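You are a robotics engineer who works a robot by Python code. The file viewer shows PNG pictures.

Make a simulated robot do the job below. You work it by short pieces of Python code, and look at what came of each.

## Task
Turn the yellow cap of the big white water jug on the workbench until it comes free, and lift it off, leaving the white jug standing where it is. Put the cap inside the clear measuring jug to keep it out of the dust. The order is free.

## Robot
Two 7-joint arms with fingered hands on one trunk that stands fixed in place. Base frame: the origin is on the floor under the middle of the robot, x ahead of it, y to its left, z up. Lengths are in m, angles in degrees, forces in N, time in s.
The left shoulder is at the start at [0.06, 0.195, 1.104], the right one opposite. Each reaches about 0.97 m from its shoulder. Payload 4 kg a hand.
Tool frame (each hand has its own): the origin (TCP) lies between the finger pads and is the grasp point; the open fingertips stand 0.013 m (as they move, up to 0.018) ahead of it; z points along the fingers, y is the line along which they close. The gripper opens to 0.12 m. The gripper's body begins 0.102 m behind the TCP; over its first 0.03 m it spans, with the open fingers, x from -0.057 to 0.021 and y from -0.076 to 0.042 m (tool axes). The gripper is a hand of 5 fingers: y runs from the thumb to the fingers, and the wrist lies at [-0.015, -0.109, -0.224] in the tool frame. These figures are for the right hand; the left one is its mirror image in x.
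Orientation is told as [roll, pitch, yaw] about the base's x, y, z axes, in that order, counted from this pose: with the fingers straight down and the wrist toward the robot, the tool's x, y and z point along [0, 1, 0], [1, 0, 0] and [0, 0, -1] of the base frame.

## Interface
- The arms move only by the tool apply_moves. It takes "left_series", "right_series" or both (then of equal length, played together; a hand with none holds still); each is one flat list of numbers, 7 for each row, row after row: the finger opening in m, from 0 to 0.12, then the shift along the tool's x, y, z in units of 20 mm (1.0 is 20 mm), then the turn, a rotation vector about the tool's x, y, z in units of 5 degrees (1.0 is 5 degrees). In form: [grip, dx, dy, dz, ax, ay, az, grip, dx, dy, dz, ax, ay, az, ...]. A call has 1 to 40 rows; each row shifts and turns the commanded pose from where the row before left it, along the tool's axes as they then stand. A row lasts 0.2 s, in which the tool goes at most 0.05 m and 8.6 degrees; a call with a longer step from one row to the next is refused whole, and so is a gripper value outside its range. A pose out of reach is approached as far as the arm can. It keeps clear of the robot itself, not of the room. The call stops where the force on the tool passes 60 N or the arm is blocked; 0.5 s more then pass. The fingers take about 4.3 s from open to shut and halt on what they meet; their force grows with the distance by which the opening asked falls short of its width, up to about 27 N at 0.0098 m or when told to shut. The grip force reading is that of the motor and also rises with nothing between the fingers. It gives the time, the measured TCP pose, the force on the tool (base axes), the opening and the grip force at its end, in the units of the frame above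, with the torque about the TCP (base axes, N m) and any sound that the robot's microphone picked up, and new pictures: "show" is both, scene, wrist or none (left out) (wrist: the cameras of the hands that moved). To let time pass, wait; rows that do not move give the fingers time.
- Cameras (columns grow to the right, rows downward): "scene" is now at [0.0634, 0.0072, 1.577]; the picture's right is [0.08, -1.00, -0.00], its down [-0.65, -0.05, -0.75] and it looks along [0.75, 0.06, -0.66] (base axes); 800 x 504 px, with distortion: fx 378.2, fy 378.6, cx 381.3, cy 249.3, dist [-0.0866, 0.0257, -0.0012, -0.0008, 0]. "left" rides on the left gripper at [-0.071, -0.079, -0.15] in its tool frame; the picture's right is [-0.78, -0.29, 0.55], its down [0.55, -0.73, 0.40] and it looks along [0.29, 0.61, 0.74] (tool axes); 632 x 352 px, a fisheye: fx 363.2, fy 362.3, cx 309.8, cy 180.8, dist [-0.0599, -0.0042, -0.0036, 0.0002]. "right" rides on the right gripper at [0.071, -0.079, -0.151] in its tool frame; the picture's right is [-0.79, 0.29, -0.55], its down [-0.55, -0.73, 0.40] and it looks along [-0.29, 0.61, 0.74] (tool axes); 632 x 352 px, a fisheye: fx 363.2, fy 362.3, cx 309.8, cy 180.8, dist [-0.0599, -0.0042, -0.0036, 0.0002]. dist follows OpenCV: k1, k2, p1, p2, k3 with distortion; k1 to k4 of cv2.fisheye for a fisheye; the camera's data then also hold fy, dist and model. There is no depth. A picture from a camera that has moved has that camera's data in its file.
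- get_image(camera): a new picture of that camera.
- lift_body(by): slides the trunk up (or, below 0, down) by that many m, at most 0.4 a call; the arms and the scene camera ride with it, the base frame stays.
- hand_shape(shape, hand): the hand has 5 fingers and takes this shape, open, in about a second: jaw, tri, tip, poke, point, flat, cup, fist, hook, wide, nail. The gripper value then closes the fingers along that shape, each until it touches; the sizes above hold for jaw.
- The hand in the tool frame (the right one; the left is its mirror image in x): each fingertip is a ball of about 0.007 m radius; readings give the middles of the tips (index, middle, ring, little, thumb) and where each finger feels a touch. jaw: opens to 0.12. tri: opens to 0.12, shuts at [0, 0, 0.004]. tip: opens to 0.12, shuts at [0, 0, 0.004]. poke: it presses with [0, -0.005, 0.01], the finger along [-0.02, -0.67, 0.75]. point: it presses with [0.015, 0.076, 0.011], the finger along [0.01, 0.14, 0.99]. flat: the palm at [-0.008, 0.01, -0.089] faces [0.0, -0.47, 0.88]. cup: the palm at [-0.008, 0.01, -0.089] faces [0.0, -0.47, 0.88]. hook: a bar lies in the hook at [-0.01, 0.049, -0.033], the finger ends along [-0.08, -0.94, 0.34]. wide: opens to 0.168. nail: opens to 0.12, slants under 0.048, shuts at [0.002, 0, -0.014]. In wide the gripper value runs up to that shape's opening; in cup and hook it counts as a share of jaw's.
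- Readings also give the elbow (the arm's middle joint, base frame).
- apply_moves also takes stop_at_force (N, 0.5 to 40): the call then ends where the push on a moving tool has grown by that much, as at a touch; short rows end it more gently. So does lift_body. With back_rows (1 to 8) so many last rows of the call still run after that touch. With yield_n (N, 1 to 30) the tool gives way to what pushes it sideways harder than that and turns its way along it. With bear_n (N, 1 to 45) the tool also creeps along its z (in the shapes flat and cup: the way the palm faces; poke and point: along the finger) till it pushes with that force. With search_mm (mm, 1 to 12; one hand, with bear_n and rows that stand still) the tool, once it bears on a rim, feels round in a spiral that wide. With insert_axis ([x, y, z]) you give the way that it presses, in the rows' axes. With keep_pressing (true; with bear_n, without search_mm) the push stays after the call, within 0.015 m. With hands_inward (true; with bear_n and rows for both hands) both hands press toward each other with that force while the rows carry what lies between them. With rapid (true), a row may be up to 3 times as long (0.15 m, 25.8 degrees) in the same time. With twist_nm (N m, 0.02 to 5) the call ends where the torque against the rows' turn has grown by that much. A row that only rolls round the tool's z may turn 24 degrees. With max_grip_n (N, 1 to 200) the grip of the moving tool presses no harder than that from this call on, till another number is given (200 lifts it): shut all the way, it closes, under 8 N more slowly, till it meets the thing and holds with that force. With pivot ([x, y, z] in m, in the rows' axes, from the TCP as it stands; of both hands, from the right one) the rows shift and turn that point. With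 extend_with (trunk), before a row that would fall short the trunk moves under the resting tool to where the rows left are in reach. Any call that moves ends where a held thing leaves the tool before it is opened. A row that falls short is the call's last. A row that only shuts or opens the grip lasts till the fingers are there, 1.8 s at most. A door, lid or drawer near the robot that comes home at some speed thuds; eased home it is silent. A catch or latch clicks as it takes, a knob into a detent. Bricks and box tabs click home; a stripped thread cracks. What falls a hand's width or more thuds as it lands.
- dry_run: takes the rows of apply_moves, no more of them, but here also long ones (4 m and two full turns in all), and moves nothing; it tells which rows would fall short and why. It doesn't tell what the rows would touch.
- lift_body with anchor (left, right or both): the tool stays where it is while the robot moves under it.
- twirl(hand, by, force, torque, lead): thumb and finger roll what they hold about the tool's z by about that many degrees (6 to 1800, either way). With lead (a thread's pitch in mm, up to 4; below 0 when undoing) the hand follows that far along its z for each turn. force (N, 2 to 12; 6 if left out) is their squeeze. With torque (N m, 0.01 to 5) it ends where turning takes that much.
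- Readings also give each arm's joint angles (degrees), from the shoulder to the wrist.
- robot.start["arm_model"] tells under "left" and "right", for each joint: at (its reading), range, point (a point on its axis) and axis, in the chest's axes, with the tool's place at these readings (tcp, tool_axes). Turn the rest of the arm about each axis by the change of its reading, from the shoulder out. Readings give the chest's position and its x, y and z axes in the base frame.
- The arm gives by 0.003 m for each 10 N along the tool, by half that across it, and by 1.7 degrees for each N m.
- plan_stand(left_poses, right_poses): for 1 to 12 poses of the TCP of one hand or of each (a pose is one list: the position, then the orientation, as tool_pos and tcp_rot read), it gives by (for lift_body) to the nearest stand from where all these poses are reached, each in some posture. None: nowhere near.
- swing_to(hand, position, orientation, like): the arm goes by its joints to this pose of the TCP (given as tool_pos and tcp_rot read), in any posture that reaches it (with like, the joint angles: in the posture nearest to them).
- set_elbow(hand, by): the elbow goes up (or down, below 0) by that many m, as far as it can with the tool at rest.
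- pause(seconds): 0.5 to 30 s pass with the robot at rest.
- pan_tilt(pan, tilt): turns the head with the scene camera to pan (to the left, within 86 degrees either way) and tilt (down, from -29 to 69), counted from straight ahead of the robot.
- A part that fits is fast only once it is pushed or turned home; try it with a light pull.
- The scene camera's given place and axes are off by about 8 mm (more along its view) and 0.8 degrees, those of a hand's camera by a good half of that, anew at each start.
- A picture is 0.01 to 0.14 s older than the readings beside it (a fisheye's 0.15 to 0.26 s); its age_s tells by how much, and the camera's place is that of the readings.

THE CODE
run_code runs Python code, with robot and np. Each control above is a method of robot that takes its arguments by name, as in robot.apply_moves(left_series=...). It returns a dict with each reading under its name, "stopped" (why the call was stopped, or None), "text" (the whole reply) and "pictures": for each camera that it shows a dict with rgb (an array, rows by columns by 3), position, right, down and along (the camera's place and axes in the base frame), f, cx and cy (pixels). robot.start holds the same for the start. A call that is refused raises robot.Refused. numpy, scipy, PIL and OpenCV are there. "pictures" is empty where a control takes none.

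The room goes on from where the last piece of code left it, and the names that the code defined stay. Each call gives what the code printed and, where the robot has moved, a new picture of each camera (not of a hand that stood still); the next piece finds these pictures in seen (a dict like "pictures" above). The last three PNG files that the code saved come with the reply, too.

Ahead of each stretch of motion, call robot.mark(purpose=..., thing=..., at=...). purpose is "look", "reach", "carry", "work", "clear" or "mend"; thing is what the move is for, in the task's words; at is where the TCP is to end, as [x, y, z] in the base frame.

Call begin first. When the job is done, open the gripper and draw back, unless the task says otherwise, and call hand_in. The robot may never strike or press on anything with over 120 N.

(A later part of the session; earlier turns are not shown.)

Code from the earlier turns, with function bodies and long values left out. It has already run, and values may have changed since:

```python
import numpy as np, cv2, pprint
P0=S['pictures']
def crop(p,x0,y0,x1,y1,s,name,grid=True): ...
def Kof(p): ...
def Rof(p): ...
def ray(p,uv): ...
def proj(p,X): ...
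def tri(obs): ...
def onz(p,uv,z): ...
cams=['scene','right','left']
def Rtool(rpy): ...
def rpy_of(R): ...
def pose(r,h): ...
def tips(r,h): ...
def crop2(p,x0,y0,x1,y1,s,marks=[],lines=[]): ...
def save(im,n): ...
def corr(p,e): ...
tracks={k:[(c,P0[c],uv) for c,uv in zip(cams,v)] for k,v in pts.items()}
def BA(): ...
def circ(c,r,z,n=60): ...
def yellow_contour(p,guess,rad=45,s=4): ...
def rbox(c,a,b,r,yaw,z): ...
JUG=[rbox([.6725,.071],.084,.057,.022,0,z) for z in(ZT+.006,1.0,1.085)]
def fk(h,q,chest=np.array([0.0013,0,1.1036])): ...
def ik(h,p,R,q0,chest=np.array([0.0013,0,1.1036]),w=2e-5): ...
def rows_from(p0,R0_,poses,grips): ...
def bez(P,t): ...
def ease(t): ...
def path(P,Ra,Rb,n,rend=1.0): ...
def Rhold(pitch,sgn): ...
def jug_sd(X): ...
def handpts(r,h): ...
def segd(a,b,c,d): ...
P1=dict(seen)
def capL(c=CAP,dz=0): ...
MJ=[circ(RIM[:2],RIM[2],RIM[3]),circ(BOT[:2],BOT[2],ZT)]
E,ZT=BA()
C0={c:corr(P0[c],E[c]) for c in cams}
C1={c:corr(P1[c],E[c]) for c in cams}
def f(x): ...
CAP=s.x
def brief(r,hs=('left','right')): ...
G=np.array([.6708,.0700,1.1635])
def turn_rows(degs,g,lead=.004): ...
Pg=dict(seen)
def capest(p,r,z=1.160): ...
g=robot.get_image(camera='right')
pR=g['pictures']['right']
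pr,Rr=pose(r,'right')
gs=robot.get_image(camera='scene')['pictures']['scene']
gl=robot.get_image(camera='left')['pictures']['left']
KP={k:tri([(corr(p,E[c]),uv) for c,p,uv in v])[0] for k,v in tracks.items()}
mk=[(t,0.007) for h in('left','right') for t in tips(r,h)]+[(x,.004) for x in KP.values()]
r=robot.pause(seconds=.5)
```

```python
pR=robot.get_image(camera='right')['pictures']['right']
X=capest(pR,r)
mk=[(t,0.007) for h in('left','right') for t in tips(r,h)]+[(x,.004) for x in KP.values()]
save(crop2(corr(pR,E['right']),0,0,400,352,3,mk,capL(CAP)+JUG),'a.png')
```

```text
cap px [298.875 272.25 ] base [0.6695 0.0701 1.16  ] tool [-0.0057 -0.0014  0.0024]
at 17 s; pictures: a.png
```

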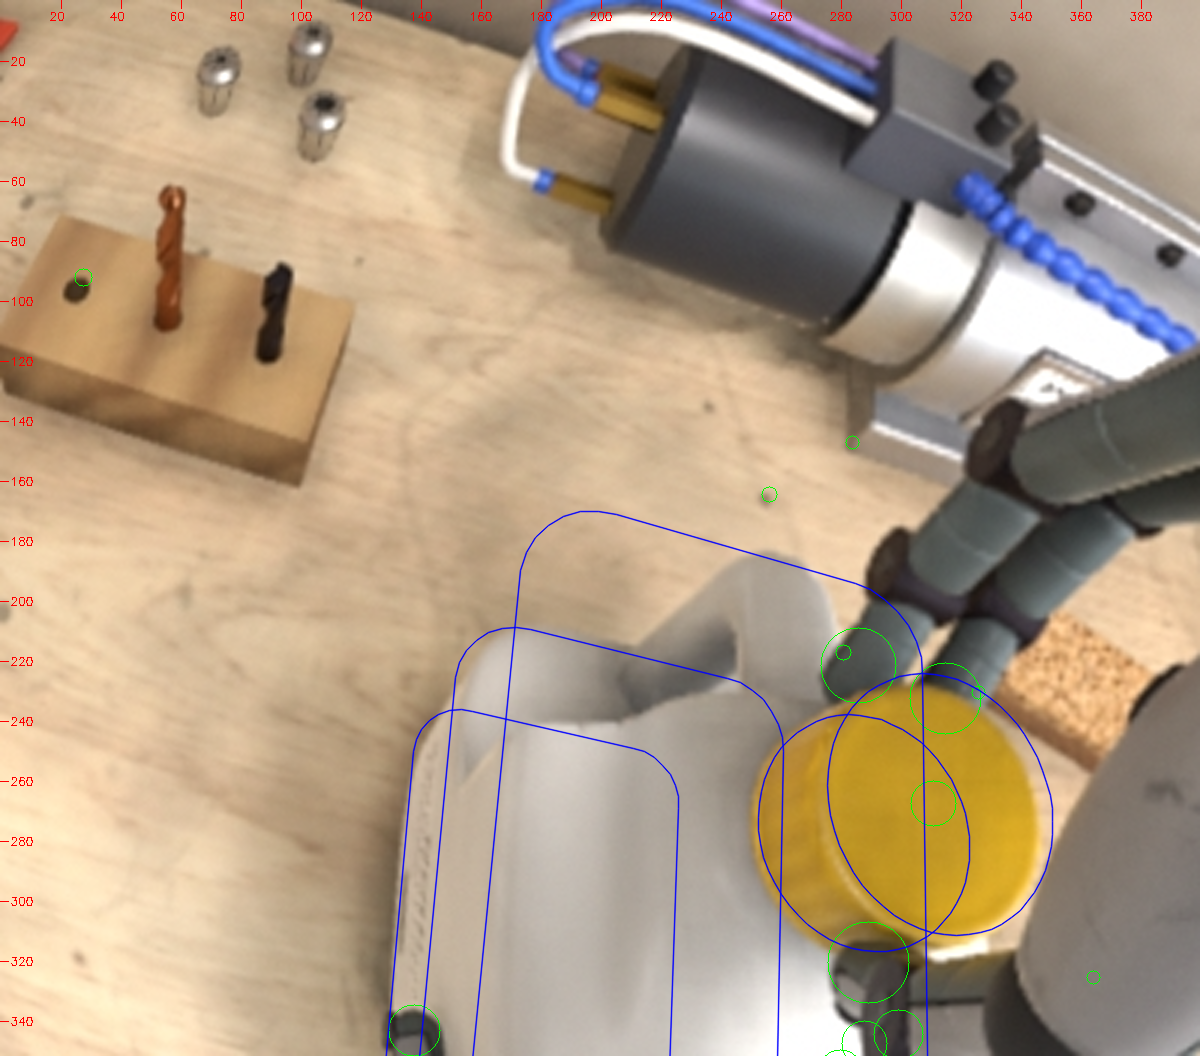

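```python
robot.mark(purpose='work',thing='yellow cap',at=G.tolist())
r=robot.apply_moves(right_series=turn_rows([6,10,12,12,10],.015),pivot=[-.001,-.002,0],twist_nm=1.5,max_grip_n=13); brief(r)
```

```text
t 19.1 stopped: None
   left_tool_pos: [0.6234, 0.0686, 1.0361]
   left_tcp_rot: [65.3, 0.4, -90.1]
   left_force: [-2.4, -0.7, 3.0]
   left_torque: [0.26, -0.07, 0.0]
   left_finger_gap: 0.1094
   left_gripper_force: 22.4
   left_touch: [[-0.0063, 0.0593, 0.0054], [0.0108, 0.0589, 0.0064], [0.0273, 0.0583, 0.0017], [0.0472, 0.0545, -0.0461], [-0.001, -0.0511, -0.0246]]
   right_tool_pos: [0.6728, 0.071, 1.1629]
   right_tcp_rot: [-0.2, -0.5, 30.0]
   right_force: [3.4, -1.2, -0.4]
   right_torque: [-0.01, -0.01, -0.03]
   right_finger_gap: 0.0369
   right_gripper_force: 13.5
   right_fingertips: [[0.0098, 0.0237, 0.0047], [-0.0089, 0.0252, 0.0045], [-0.0238, -0.0059, -0.0776], [-0.0376, -0.0068, -0.0842], [-0.0018, -0.0313, 0.0039]]
   right_touch: [[0.0083, 0.0181, 0.0047], [-0.0078, 0.0199, 0.0052], -, -, [-0.0022, -0.0264, 0.0038]]
   right_joint angles: [-8.5, 38.4, 38.8, 80.3, -55.1, 51.5, 29.2]
   right joints allow a turn about the tool's z of: [90.0, -70.0]
at 19 s; pictures: scene, right
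```

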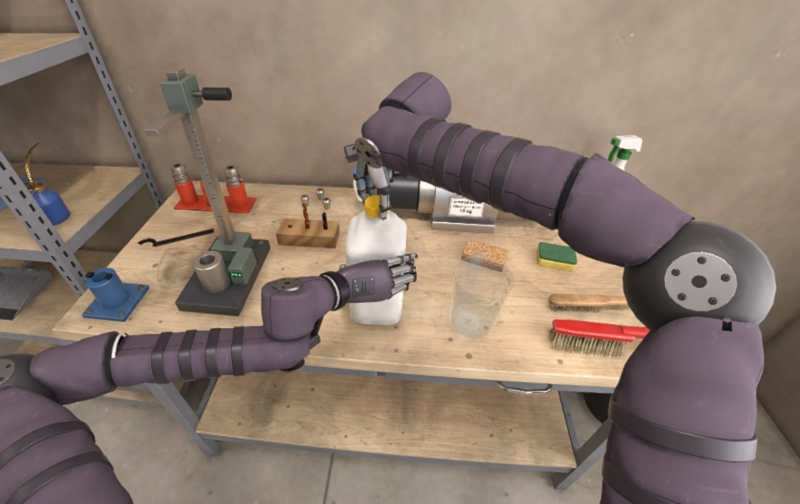

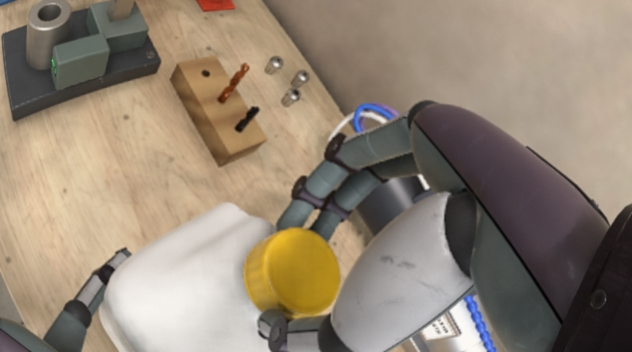

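```python
r=robot.apply_moves(right_series=turn_rows([8,12,14,12,9,5],.015,lead=.006),pivot=[-.001,-.002,0],twist_nm=1.5); brief(r)
X=capest(robot.get_image(camera='right')['pictures']['right'],r)
```

```text
t 20.8 stopped: None
   left_tool_pos: [0.6234, 0.068, 1.0356]
   left_tcp_rot: [65.6, 0.7, -90.2]
   left_force: [-2.1, -3.2, 3.2]
   left_torque: [0.45, -0.25, -0.09]
   left_finger_gap: 0.1091
   left_gripper_force: 22.2
   left_touch: [[-0.0061, 0.0592, 0.0047], [0.0114, 0.0592, 0.0062], [0.0272, 0.0573, 0.0028], [0.0468, 0.0534, -0.0463], [-0.0012, -0.0519, -0.025]]
   right_tool_pos: [0.6696, 0.0718, 1.1648]
   right_tcp_rot: [-0.4, -0.4, 90.0]
   right_force: [1.5, -1.6, 0.0]
   right_torque: [-0.07, -0.01, -0.03]
   right_finger_gap: 0.0373
   right_gripper_force: 13.0
   right_fingertips: [[0.0075, 0.0213, 0.0055], [-0.0087, 0.0225, 0.0047], [-0.0238, -0.0059, -0.0776], [-0.0376, -0.0068, -0.0842], [0.0003, -0.0337, 0.0036]]
   right_touch: [[0.0069, 0.0173, 0.0055], [-0.008, 0.0183, 0.0048], -, -, [-0.0006, -0.0274, 0.0035]]
   right_joint angles: [-4.7, 59.7, 66.6, 45.2, -41.1, 83.9, -44.7]
   right joints allow a turn about the tool's z of: [150.0, -10.0]
cap px [290.    273.375] base [0.6697 0.0665 1.16  ] tool [-0.     -0.0054  0.0048]
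at 21 s; pictures: scene, right
```

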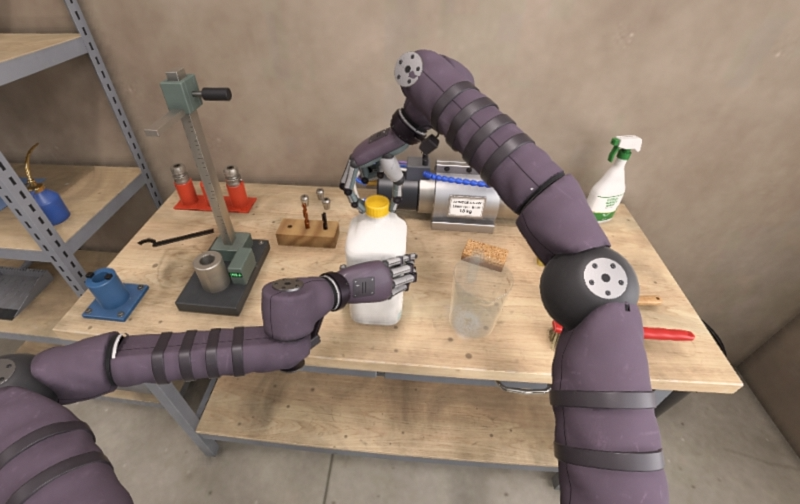

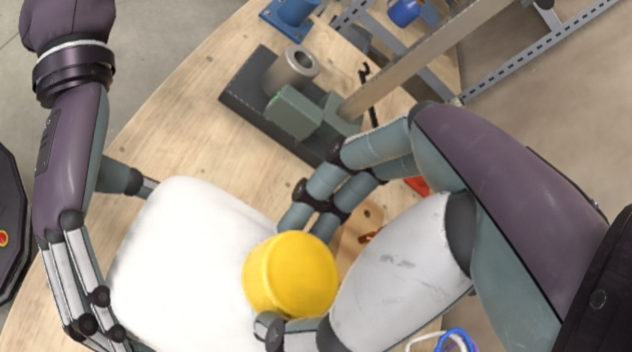

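```python
def look(r):
    gs=corr(robot.get_image(camera='scene')['pictures']['scene'],E['scene']); gl=corr(robot.get_image(camera='left')['pictures']['left'],E['left'])
    mk=[(t,0.007) for t in tips(r,'right')[[0,1,4]]]
    a=np.hstack([crop2(C0['scene'],345,175,410,235,9,[],capL(CAP)),crop2(gs,345,175,410,235,9,mk,capL(CAP))])
    b=np.hstack([crop2(C1['left'],110,292,175,352,9),crop2(gl,110,292,175,352,9)])
    save(np.vstack([a,b]),'a.png')
look(r)
```

```text
at 21 s; pictures: a.png
```

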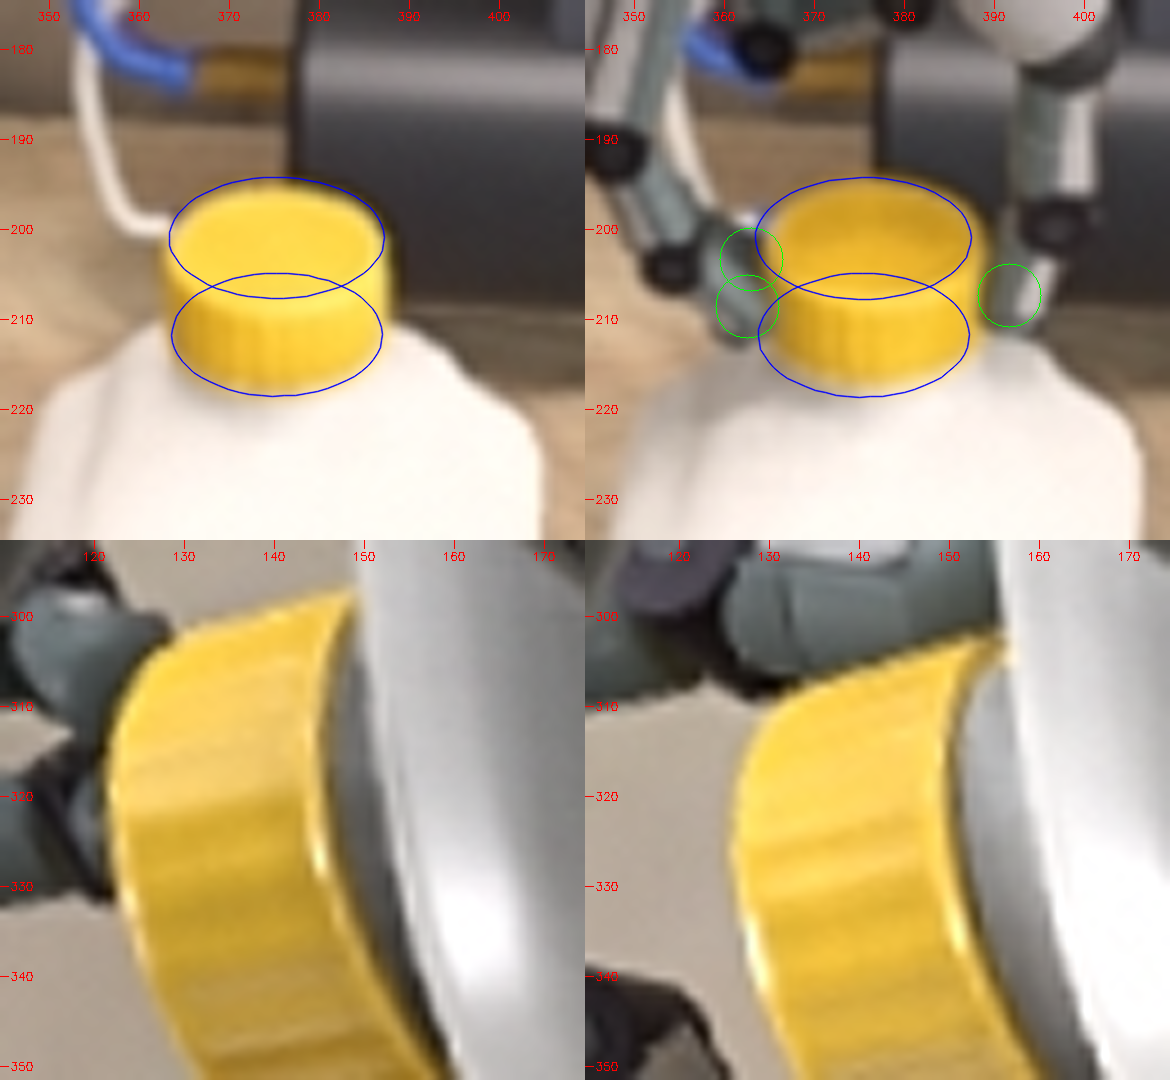

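```python
PIV=[0,-.0035,0]
def rewind(total=145):
    w=np.array([8,16,21,22,22,21,17,12,6.]); w=w*total/w.sum()
    robot.mark(purpose='work',thing='yellow cap',at=list(map(float,r['right_tool_pos'])))
    return robot.apply_moves(right_series=[.064,0,0,0,0,0,0]+turn_rows(list(-w),.064,lead=0)+[.02,0,0,0,0,0,0],pivot=PIV,max_grip_n=13)
def stroke(total=145,lead=.005):
    w=np.array([6,11,15,16,17,17,17,16,14,10,6.]); w=w*total/w.sum()
    return robot.apply_moves(right_series=turn_rows(list(w),.02,lead=lead)+[.02,0,0,0,0,0,0]*2,pivot=PIV,twist_nm=1.2)
r=rewind(); brief(r)
if r['stopped'] is None and r['right_gripper_force']>8 and np.linalg.norm(r['right_force'])<9:
    r=stroke(); brief(r); look(r)
```

```text
t 25.3 stopped: None
   left_tool_pos: [0.6248, 0.0685, 1.0351]
   left_tcp_rot: [65.4, 0.4, -90.4]
   left_force: [-1.5, -1.7, 4.0]
   left_torque: [0.38, -0.16, -0.11]
   left_finger_gap: 0.109
   left_gripper_force: 22.2
   left_touch: [[-0.0061, 0.0593, 0.005], [0.011, 0.0585, 0.0055], [0.0262, 0.059, 0.0017], [0.0472, 0.0543, -0.0465], [-0.0003, -0.0518, -0.0247]]
   right_tool_pos: [0.6704, 0.0649, 1.1646]
   right_tcp_rot: [0.2, -0.3, -55.3]
   right_force: [2.5, -2.2, 1.0]
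   right_torque: [-0.03, -0.02, 0.03]
   right_finger_gap: 0.037
   right_gripper_force: 12.9
   right_fingertips: [[0.009, 0.0262, 0.0052], [-0.0089, 0.0245, 0.0046], [-0.0242, -0.0089, -0.0746], [-0.0369, -0.0095, -0.0806], [0.0004, -0.0297, 0.0045]]
   right_touch: [[0.009, 0.0214, 0.0046], [-0.0075, 0.0197, 0.0053], -, -, [-0.0001, -0.0248, 0.0036]]
   right_joint angles: [-34.6, 54.9, 15.3, 53.6, -62.8, 97.1, 103.4]
   right joints allow a turn about the tool's z of: [10.0, -150.0]
t 28.1 stopped: None
   left_tool_pos: [0.6232, 0.0675, 1.0354]
   left_tcp_rot: [65.4, 0.4, -90.0]
   left_force: [-2.4, 0.2, 3.6]
   left_mean force: [-2.1, -0.01, 3.8]
   left_torque: [0.24, -0.14, 0.0]
   left_finger_gap: 0.1086
   left_gripper_force: 21.9
   left_touch: [[-0.0056, 0.0588, 0.0046], [0.012, 0.0586, 0.0064], [0.0266, 0.0594, 0.0027], [0.0468, 0.0538, -0.046], [-0.0007, -0.0523, -0.0251]]
   right_tool_pos: [0.6708, 0.0734, 1.1665]
   right_tcp_rot: [-0.5, -0.2, 89.7]
   right_force: [7.5, -1.5, 0.5]
   right_mean force: [5.64, -2.16, 1.01]
   right_torque: [0.01, -0.07, 0.05]
   right_finger_gap: 0.0374
   right_gripper_force: 12.8
   right_fingertips: [[0.009, 0.0225, 0.0043], [-0.0078, 0.0235, 0.0051], [-0.0235, -0.0063, -0.0793], [-0.0384, -0.0073, -0.0825], [-0.0028, -0.0318, 0.0041]]
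   right_touch: [[0.0074, 0.0191, 0.0048], [-0.0081, 0.0181, 0.0056], -, -, [-0.0012, -0.0269, 0.0043]]
   right_joint angles: [-5.4, 59.4, 65.4, 44.3, -40.3, 83.8, -45.0]
   right joints allow a turn about the tool's z of: [160.0, -10.0]
at 28 s; pictures: scene, a.png
```

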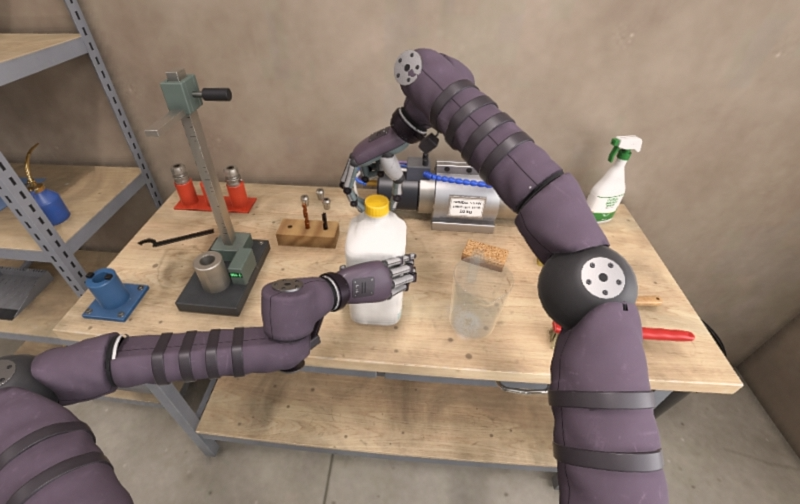

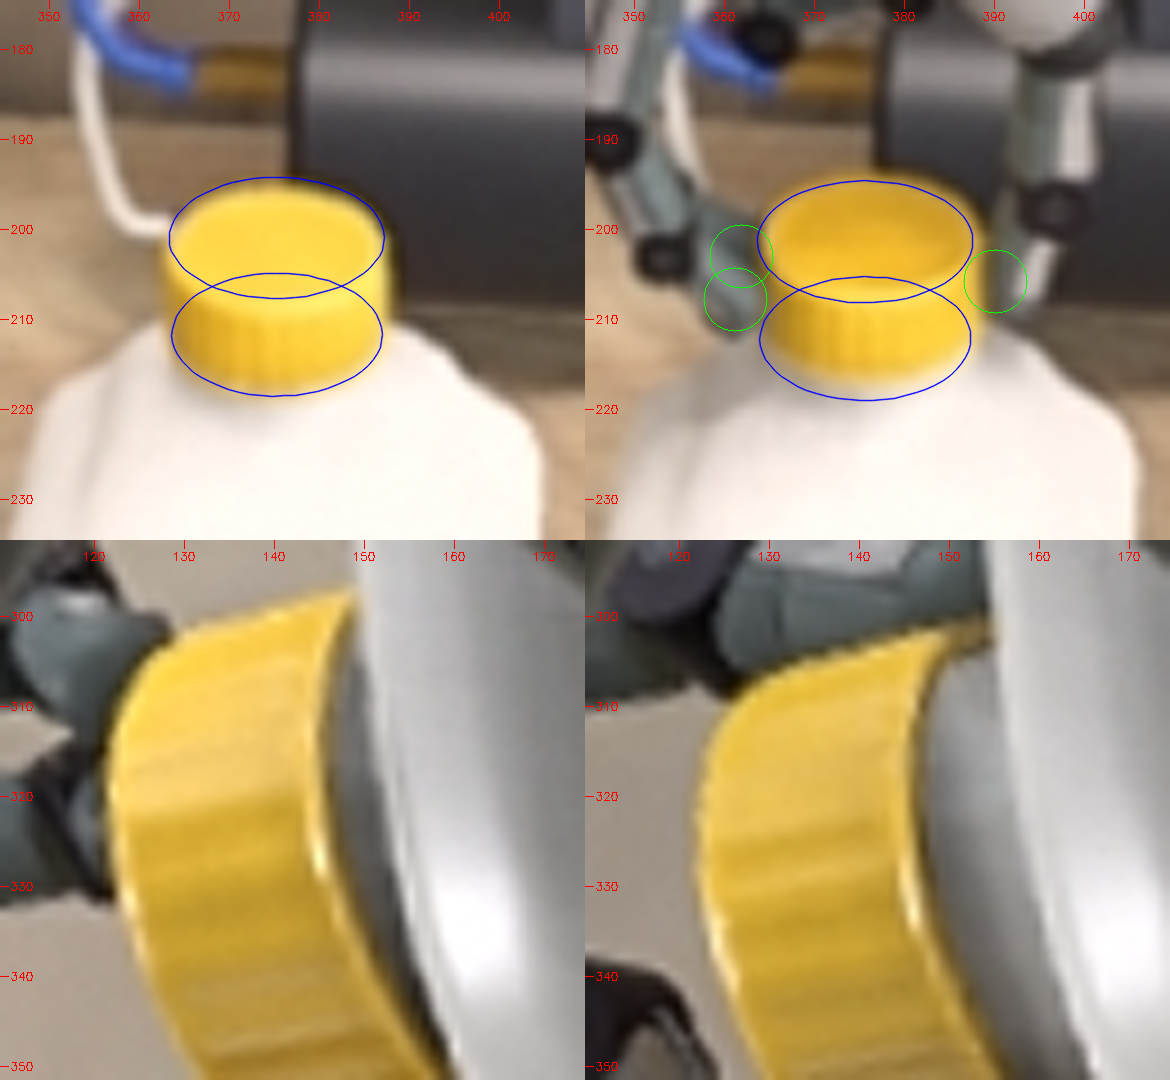

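```python
pr,Rr=pose(r,'right'); tgt=pr+[.001,0,.005]
robot.mark(purpose='work',thing='yellow cap',at=tgt.tolist())
r=robot.apply_moves(right_series=rows_from(pr,Rr,[(pr+(tgt-pr)*t,Rr) for t in(.2,.4,.6,.8,1)],.02),stop_at_force=4); brief(r); look(r)
```

```text
t 29.4 stopped: None
   left_tool_pos: [0.6232, 0.0675, 1.0354]
   left_tcp_rot: [65.4, 0.4, -90.0]
   left_force: [-1.4, 0.1, 3.0]
   left_torque: [0.27, -0.19, 0.06]
   left_finger_gap: 0.1086
   left_gripper_force: 22.0
   left_touch: [[-0.0054, 0.0587, 0.0054], [0.0115, 0.0589, 0.0059], [0.026, 0.0591, 0.0024], [0.047, 0.054, -0.0453], [-0.0018, -0.0516, -0.0244]]
   right_tool_pos: [0.6705, 0.0715, 1.1705]
   right_tcp_rot: [-0.4, -0.1, 89.9]
   right_force: [5.6, -0.6, -1.8]
   right_torque: [0.0, -0.04, 0.0]
   right_finger_gap: 0.0373
   right_gripper_force: 13.6
   right_fingertips: [[0.0081, 0.0239, 0.0049], [-0.0078, 0.0235, 0.0051], [-0.0235, -0.0063, -0.0793], [-0.0384, -0.0073, -0.0825], [-0.001, -0.0322, 0.0039]]
   right_touch: [[0.0082, 0.0192, 0.0051], [-0.0064, 0.0176, 0.0045], -, -, [-0.0003, -0.0274, 0.004]]
   right_joint angles: [-6.3, 59.7, 65.4, 42.3, -40.6, 85.1, -45.3]
   right joints allow a turn about the tool's z of: [150.0, 0.0]
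at 29 s; pictures: scene, right, a.png
```

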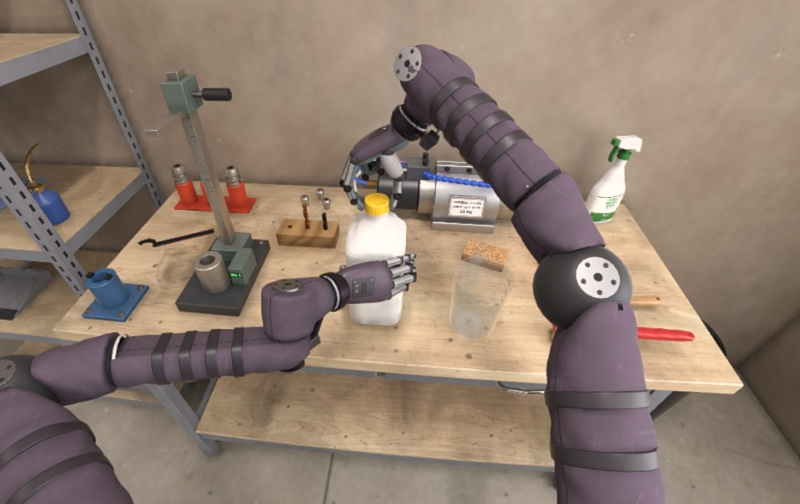

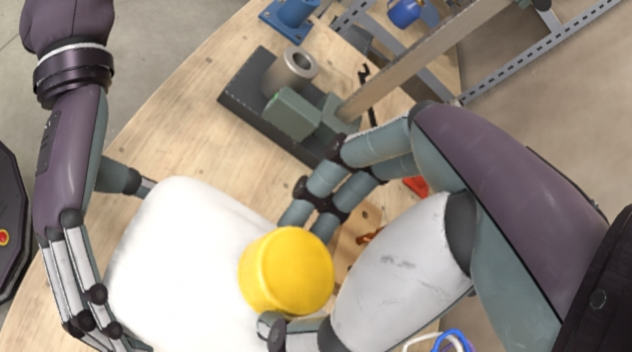

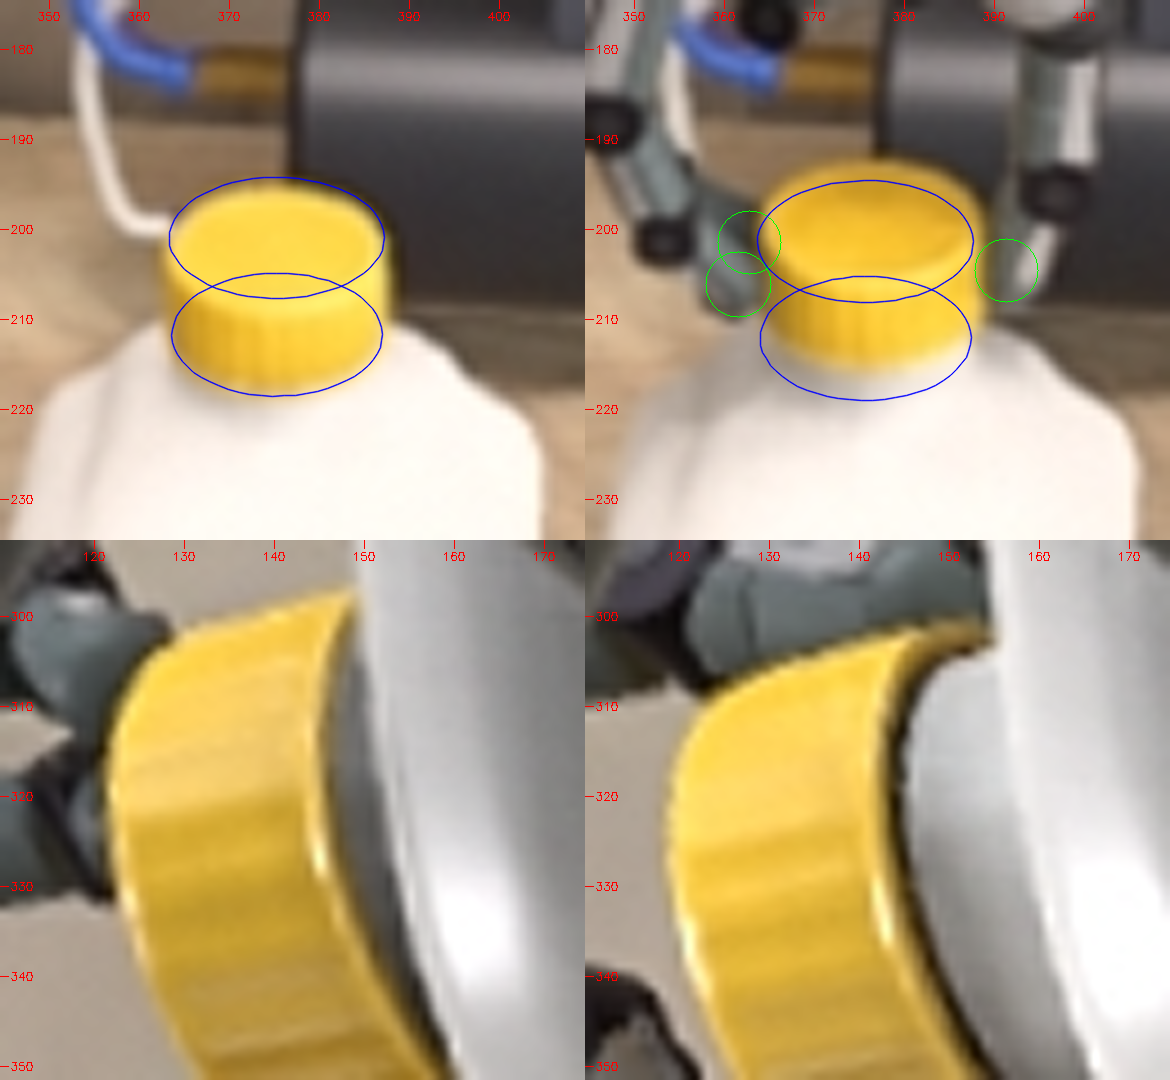

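```python
pr,Rr=pose(r,'right')
offs=[[.0015,0,.002],[.0025,0,.006],[.003,0,.011],[.003,0,.016],[.003,0,.021],[.003,0,.026],[.003,0,.030]]
RS=rows_from(pr,Rr,[(pr+o,Rr) for o in offs],.02)
d=robot.dry_run(right_series=RS); print(d['text'])
if 'every row' in d['text']:
    robot.mark(purpose='carry',thing='yellow cap',at=(pr+offs[-1]).tolist())
    r=robot.apply_moves(right_series=RS,stop_at_force=7); brief(r); look(r)
```

```text
every row is in reach
right fingertips at the last pose, as now bent (base frame): [[0.664, 0.097, 1.197], [0.682, 0.096, 1.197], [0.696, 0.067, 1.281], [0.71, 0.066, 1.285], [0.674, 0.041, 1.198]]
t 31.2 stopped: None
   left_tool_pos: [0.6233, 0.0674, 1.0355]
   left_tcp_rot: [65.4, 0.5, -90.0]
   left_force: [-1.3, -0.3, 3.7]
   left_torque: [0.31, -0.16, 0.06]
   left_finger_gap: 0.1086
   left_gripper_force: 22.1
   left_touch: [[-0.0067, 0.0582, 0.0049], [0.0119, 0.0591, 0.006], [0.0272, 0.0595, 0.0018], [0.0475, 0.0547, -0.0453], [-0.0013, -0.0515, -0.0242]]
   right_tool_pos: [0.673, 0.073, 1.2013]
   right_tcp_rot: [-0.2, -0.2, 89.8]
   right_force: [0.7, 1.3, -0.8]
   right_torque: [0.01, -0.01, 0.0]
   right_finger_gap: 0.0361
   right_gripper_force: 13.0
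   right_fingertips: [[0.009, 0.025, 0.0051], [-0.0078, 0.0235, 0.0051], [-0.0235, -0.0063, -0.0793], [-0.0384, -0.0073, -0.0825], [0.0015, -0.0309, 0.0044]]
   right_touch: [[0.0082, 0.0205, 0.0057], [-0.0055, 0.0178, 0.006], -, -, [0.0, -0.0261, 0.0039]]
   right_joint angles: [-17.0, 64.0, 68.9, 21.2, -47.8, 95.8, -49.6]
   right joints allow a turn about the tool's z of: [0.0, 0.0]
at 31 s; pictures: scene, right, a.png
```

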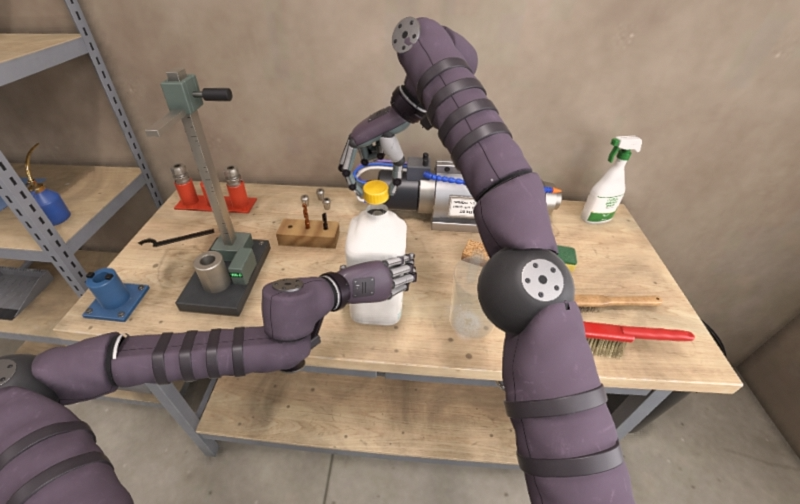

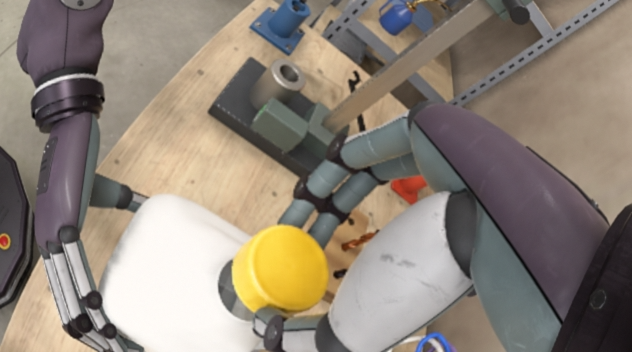

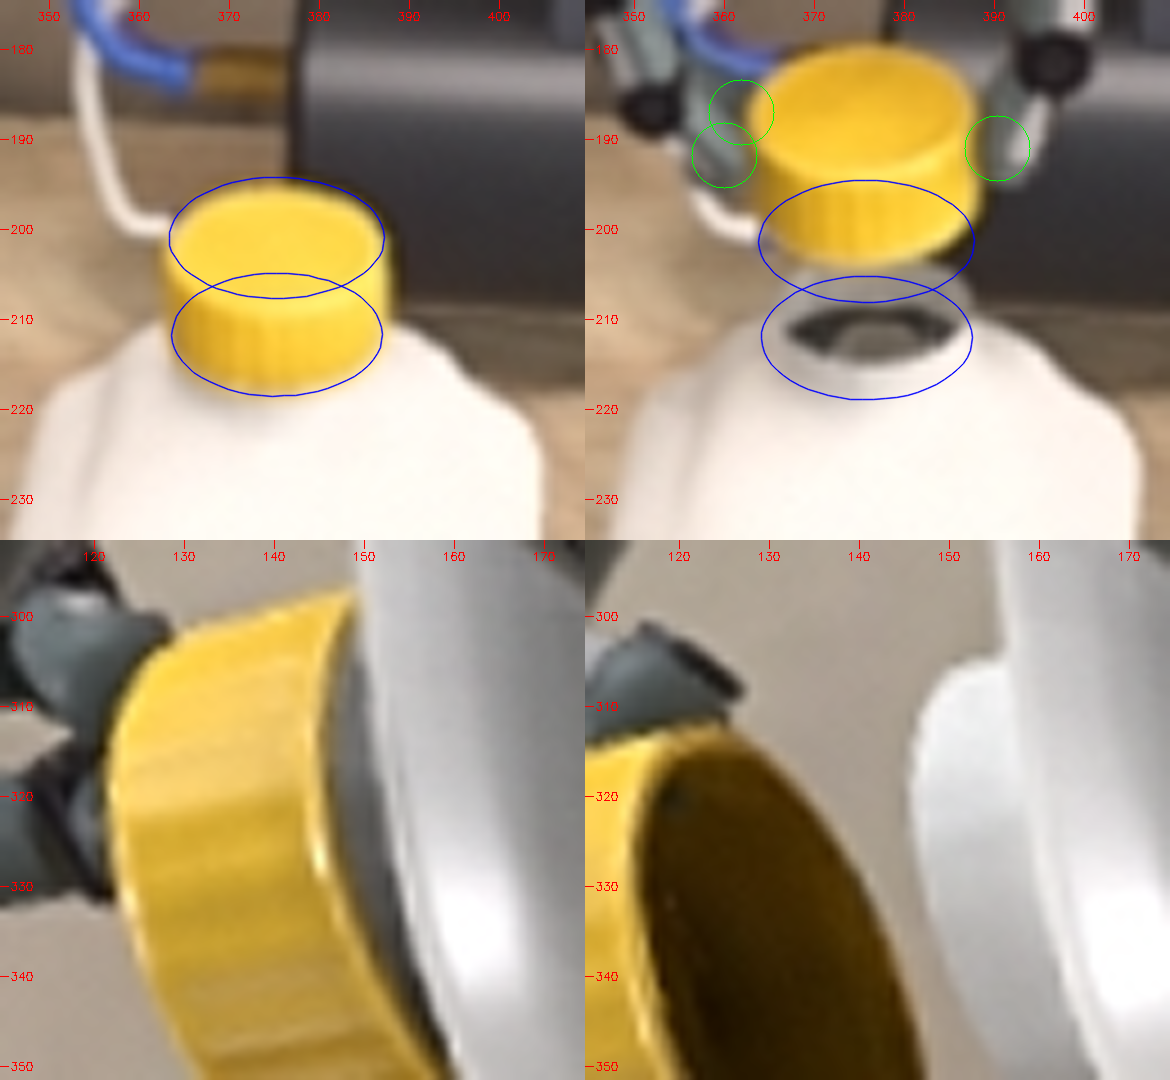

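```python
E,ZT=BA()
C0={c:corr(P0[c],E[c]) for c in cams}; C1={c:corr(P1[c],E[c]) for c in cams}
def avg(cam,n=6):
    L=[robot.get_image(camera=cam)['pictures'][cam] for _ in range(n)]
    p=corr(L[-1],E[cam]); p['rgb']=np.mean([l['rgb'] for l in L],0).astype(np.uint8); return p
gs=avg('scene'); gl=avg('left'); gr=avg('right')
pr,Rr=pose(r,'right'); rH=r
# hand on the plane x=0 of the tool
ys=np.arange(.10,-.15,-.00025); zs=np.arange(-.22,.04,.00025); Y,Z=np.meshgrid(ys,zs)
X=pr+np.c_[np.zeros(Y.size),Y.ravel(),Z.ravel()]@Rr.T; u=proj(gs,X).reshape(*Y.shape,2).astype(np.float32)
im=cv2.remap(gs['rgb'],u[...,0],u[...,1],cv2.INTER_CUBIC)
for y in np.arange(-.14,.1,.02):
    c=int((.1-y)/.00025); cv2.line(im,(c,0),(c,im.shape[0]),(0,255,0),1); cv2.putText(im,'%.0f'%(y*1000),(c+2,12),0,.45,(255,0,0),1)
for z in np.arange(-.2,.04,.02):
    c=int((z+.22)/.00025); cv2.line(im,(0,c),(im.shape[1],c),(0,255,0),1); cv2.putText(im,'%.0f'%(z*1000),(2,c-2),0,.45,(255,0,0),1)
save(im,'a.png')
save(crop2(gl,190,0,420,140,5,[],MJ),'b.png')
save(crop2(gr,220,90,520,352,4),'c.png')
```

```text
scene [-0.0016 -0.0067  0.0071] [-0.2099  0.0418 -0.4599]
right [-0.0012 -0.0042 -0.0038] [-0.3458  1.3463  0.0915]
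left [ 0.0022  0.0044 -0.0062] [ 0.2658  0.1478 -0.1635]
table 0.899812228333213 cost 24.700379624617177
k1 [0.5879 0.0182 0.8999] [array([0.2, 0.1]), array([-0., -0.]), array([0.2, 0.1]), array([0. , 0.1])]
k2 [ 0.565  -0.1009  0.8998] [array([0.1, 0. ]), array([ 0.1, -0.1]), array([-0. ,  0.2])]
k3 [ 0.6025 -0.1817  0.8999] [array([0.1, 0.1]), array([ 0.3, -0. ]), array([-0.1, -0.1]), array([-0.2,  0.3])]
k4 [ 0.6745 -0.2149  0.8997] [array([-0. , -0.2]), array([ 0.6, -0.3]), array([-0.,  0.]), array([0.1, 1. ])]
k5 [ 0.899  -0.021   0.8998] [array([0.1, 0. ]), array([ 0. , -0.2]), array([0.2, 0.2]), array([-0.1, -0.1])]
k6 [ 0.8255 -0.0652  0.8998] [array([ 0.1, -0.1]), array([ 0.1, -0.1]), array([-0.1,  0.1]), array([0.1, 0.1])]
cap [0.67   0.0693 1.1702] [array([ 0. , -0.3]), array([-0.1,  0. ]), array([0.1, 0.1]), array([-0. , -0.1])]
cork [ 0.8202 -0.1428  0.902 ] [array([0.3, 0.4]), array([-0.1, -0.2]), array([-0.2, -0.1]), array([0.1, 0.1])]
k7 [ 0.5263 -0.1375  0.8998] [array([ 0. , -0.1]), array([ 0.1, -0. ]), array([0. , 0.1])]
k8 [0.5273 0.0139 0.8998] [array([-0.2, -0. ]), array([ 0.1, -0.1])]
spn [ 0.945  -0.0666  0.9012] [array([ 0.2, -0.1]), array([-0.7,  0.5]), array([-0.3, -0.5])]
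k9 [ 0.5253 -0.328   0.8998] [array([-0.1,  0.1]), array([0.1, 0. ])]
wall [ 1.1643 -0.537   1.3909] [array([-0.1,  0. ]), array([0.1, 0.1])]
hole [0.876  0.33   0.9357] [array([-0.3, -0. ]), array([ 0.1, -0.1])]
screw [0.8051 0.3898 0.9317] [array([-0.2, -0. ]), array([ 0.1, -0.1])]
[array([-0. ,  0.2]), array([-0.1, -0.1]), array([-0.4, -0.5]), array([ 1. , -0.1]), array([-1. , -0.2]), array([-0.4,  0.7]), array([0.5, 0.3]), array([-0.5, -0.3]), array([-0.5, -0.8]), array([-2.7, -4. ]), array([-1.6, -2.2]), array([-0.3, -1.4]), array([-2.9, -2.6]), array([-0.4, -0.6]), array([-0.7, -0.5]), array([-0.9,  0.2]), array([1.8, 0.1]), array([2.1, 1.4]), array([1.2, 2.5]), array([4.7, 2.6]), array([0.1, 1.6]), array([-0.4, -0.2]), array([-1.1, -0.6])]
at 31 s; pictures: a.png, b.png, c.png
```

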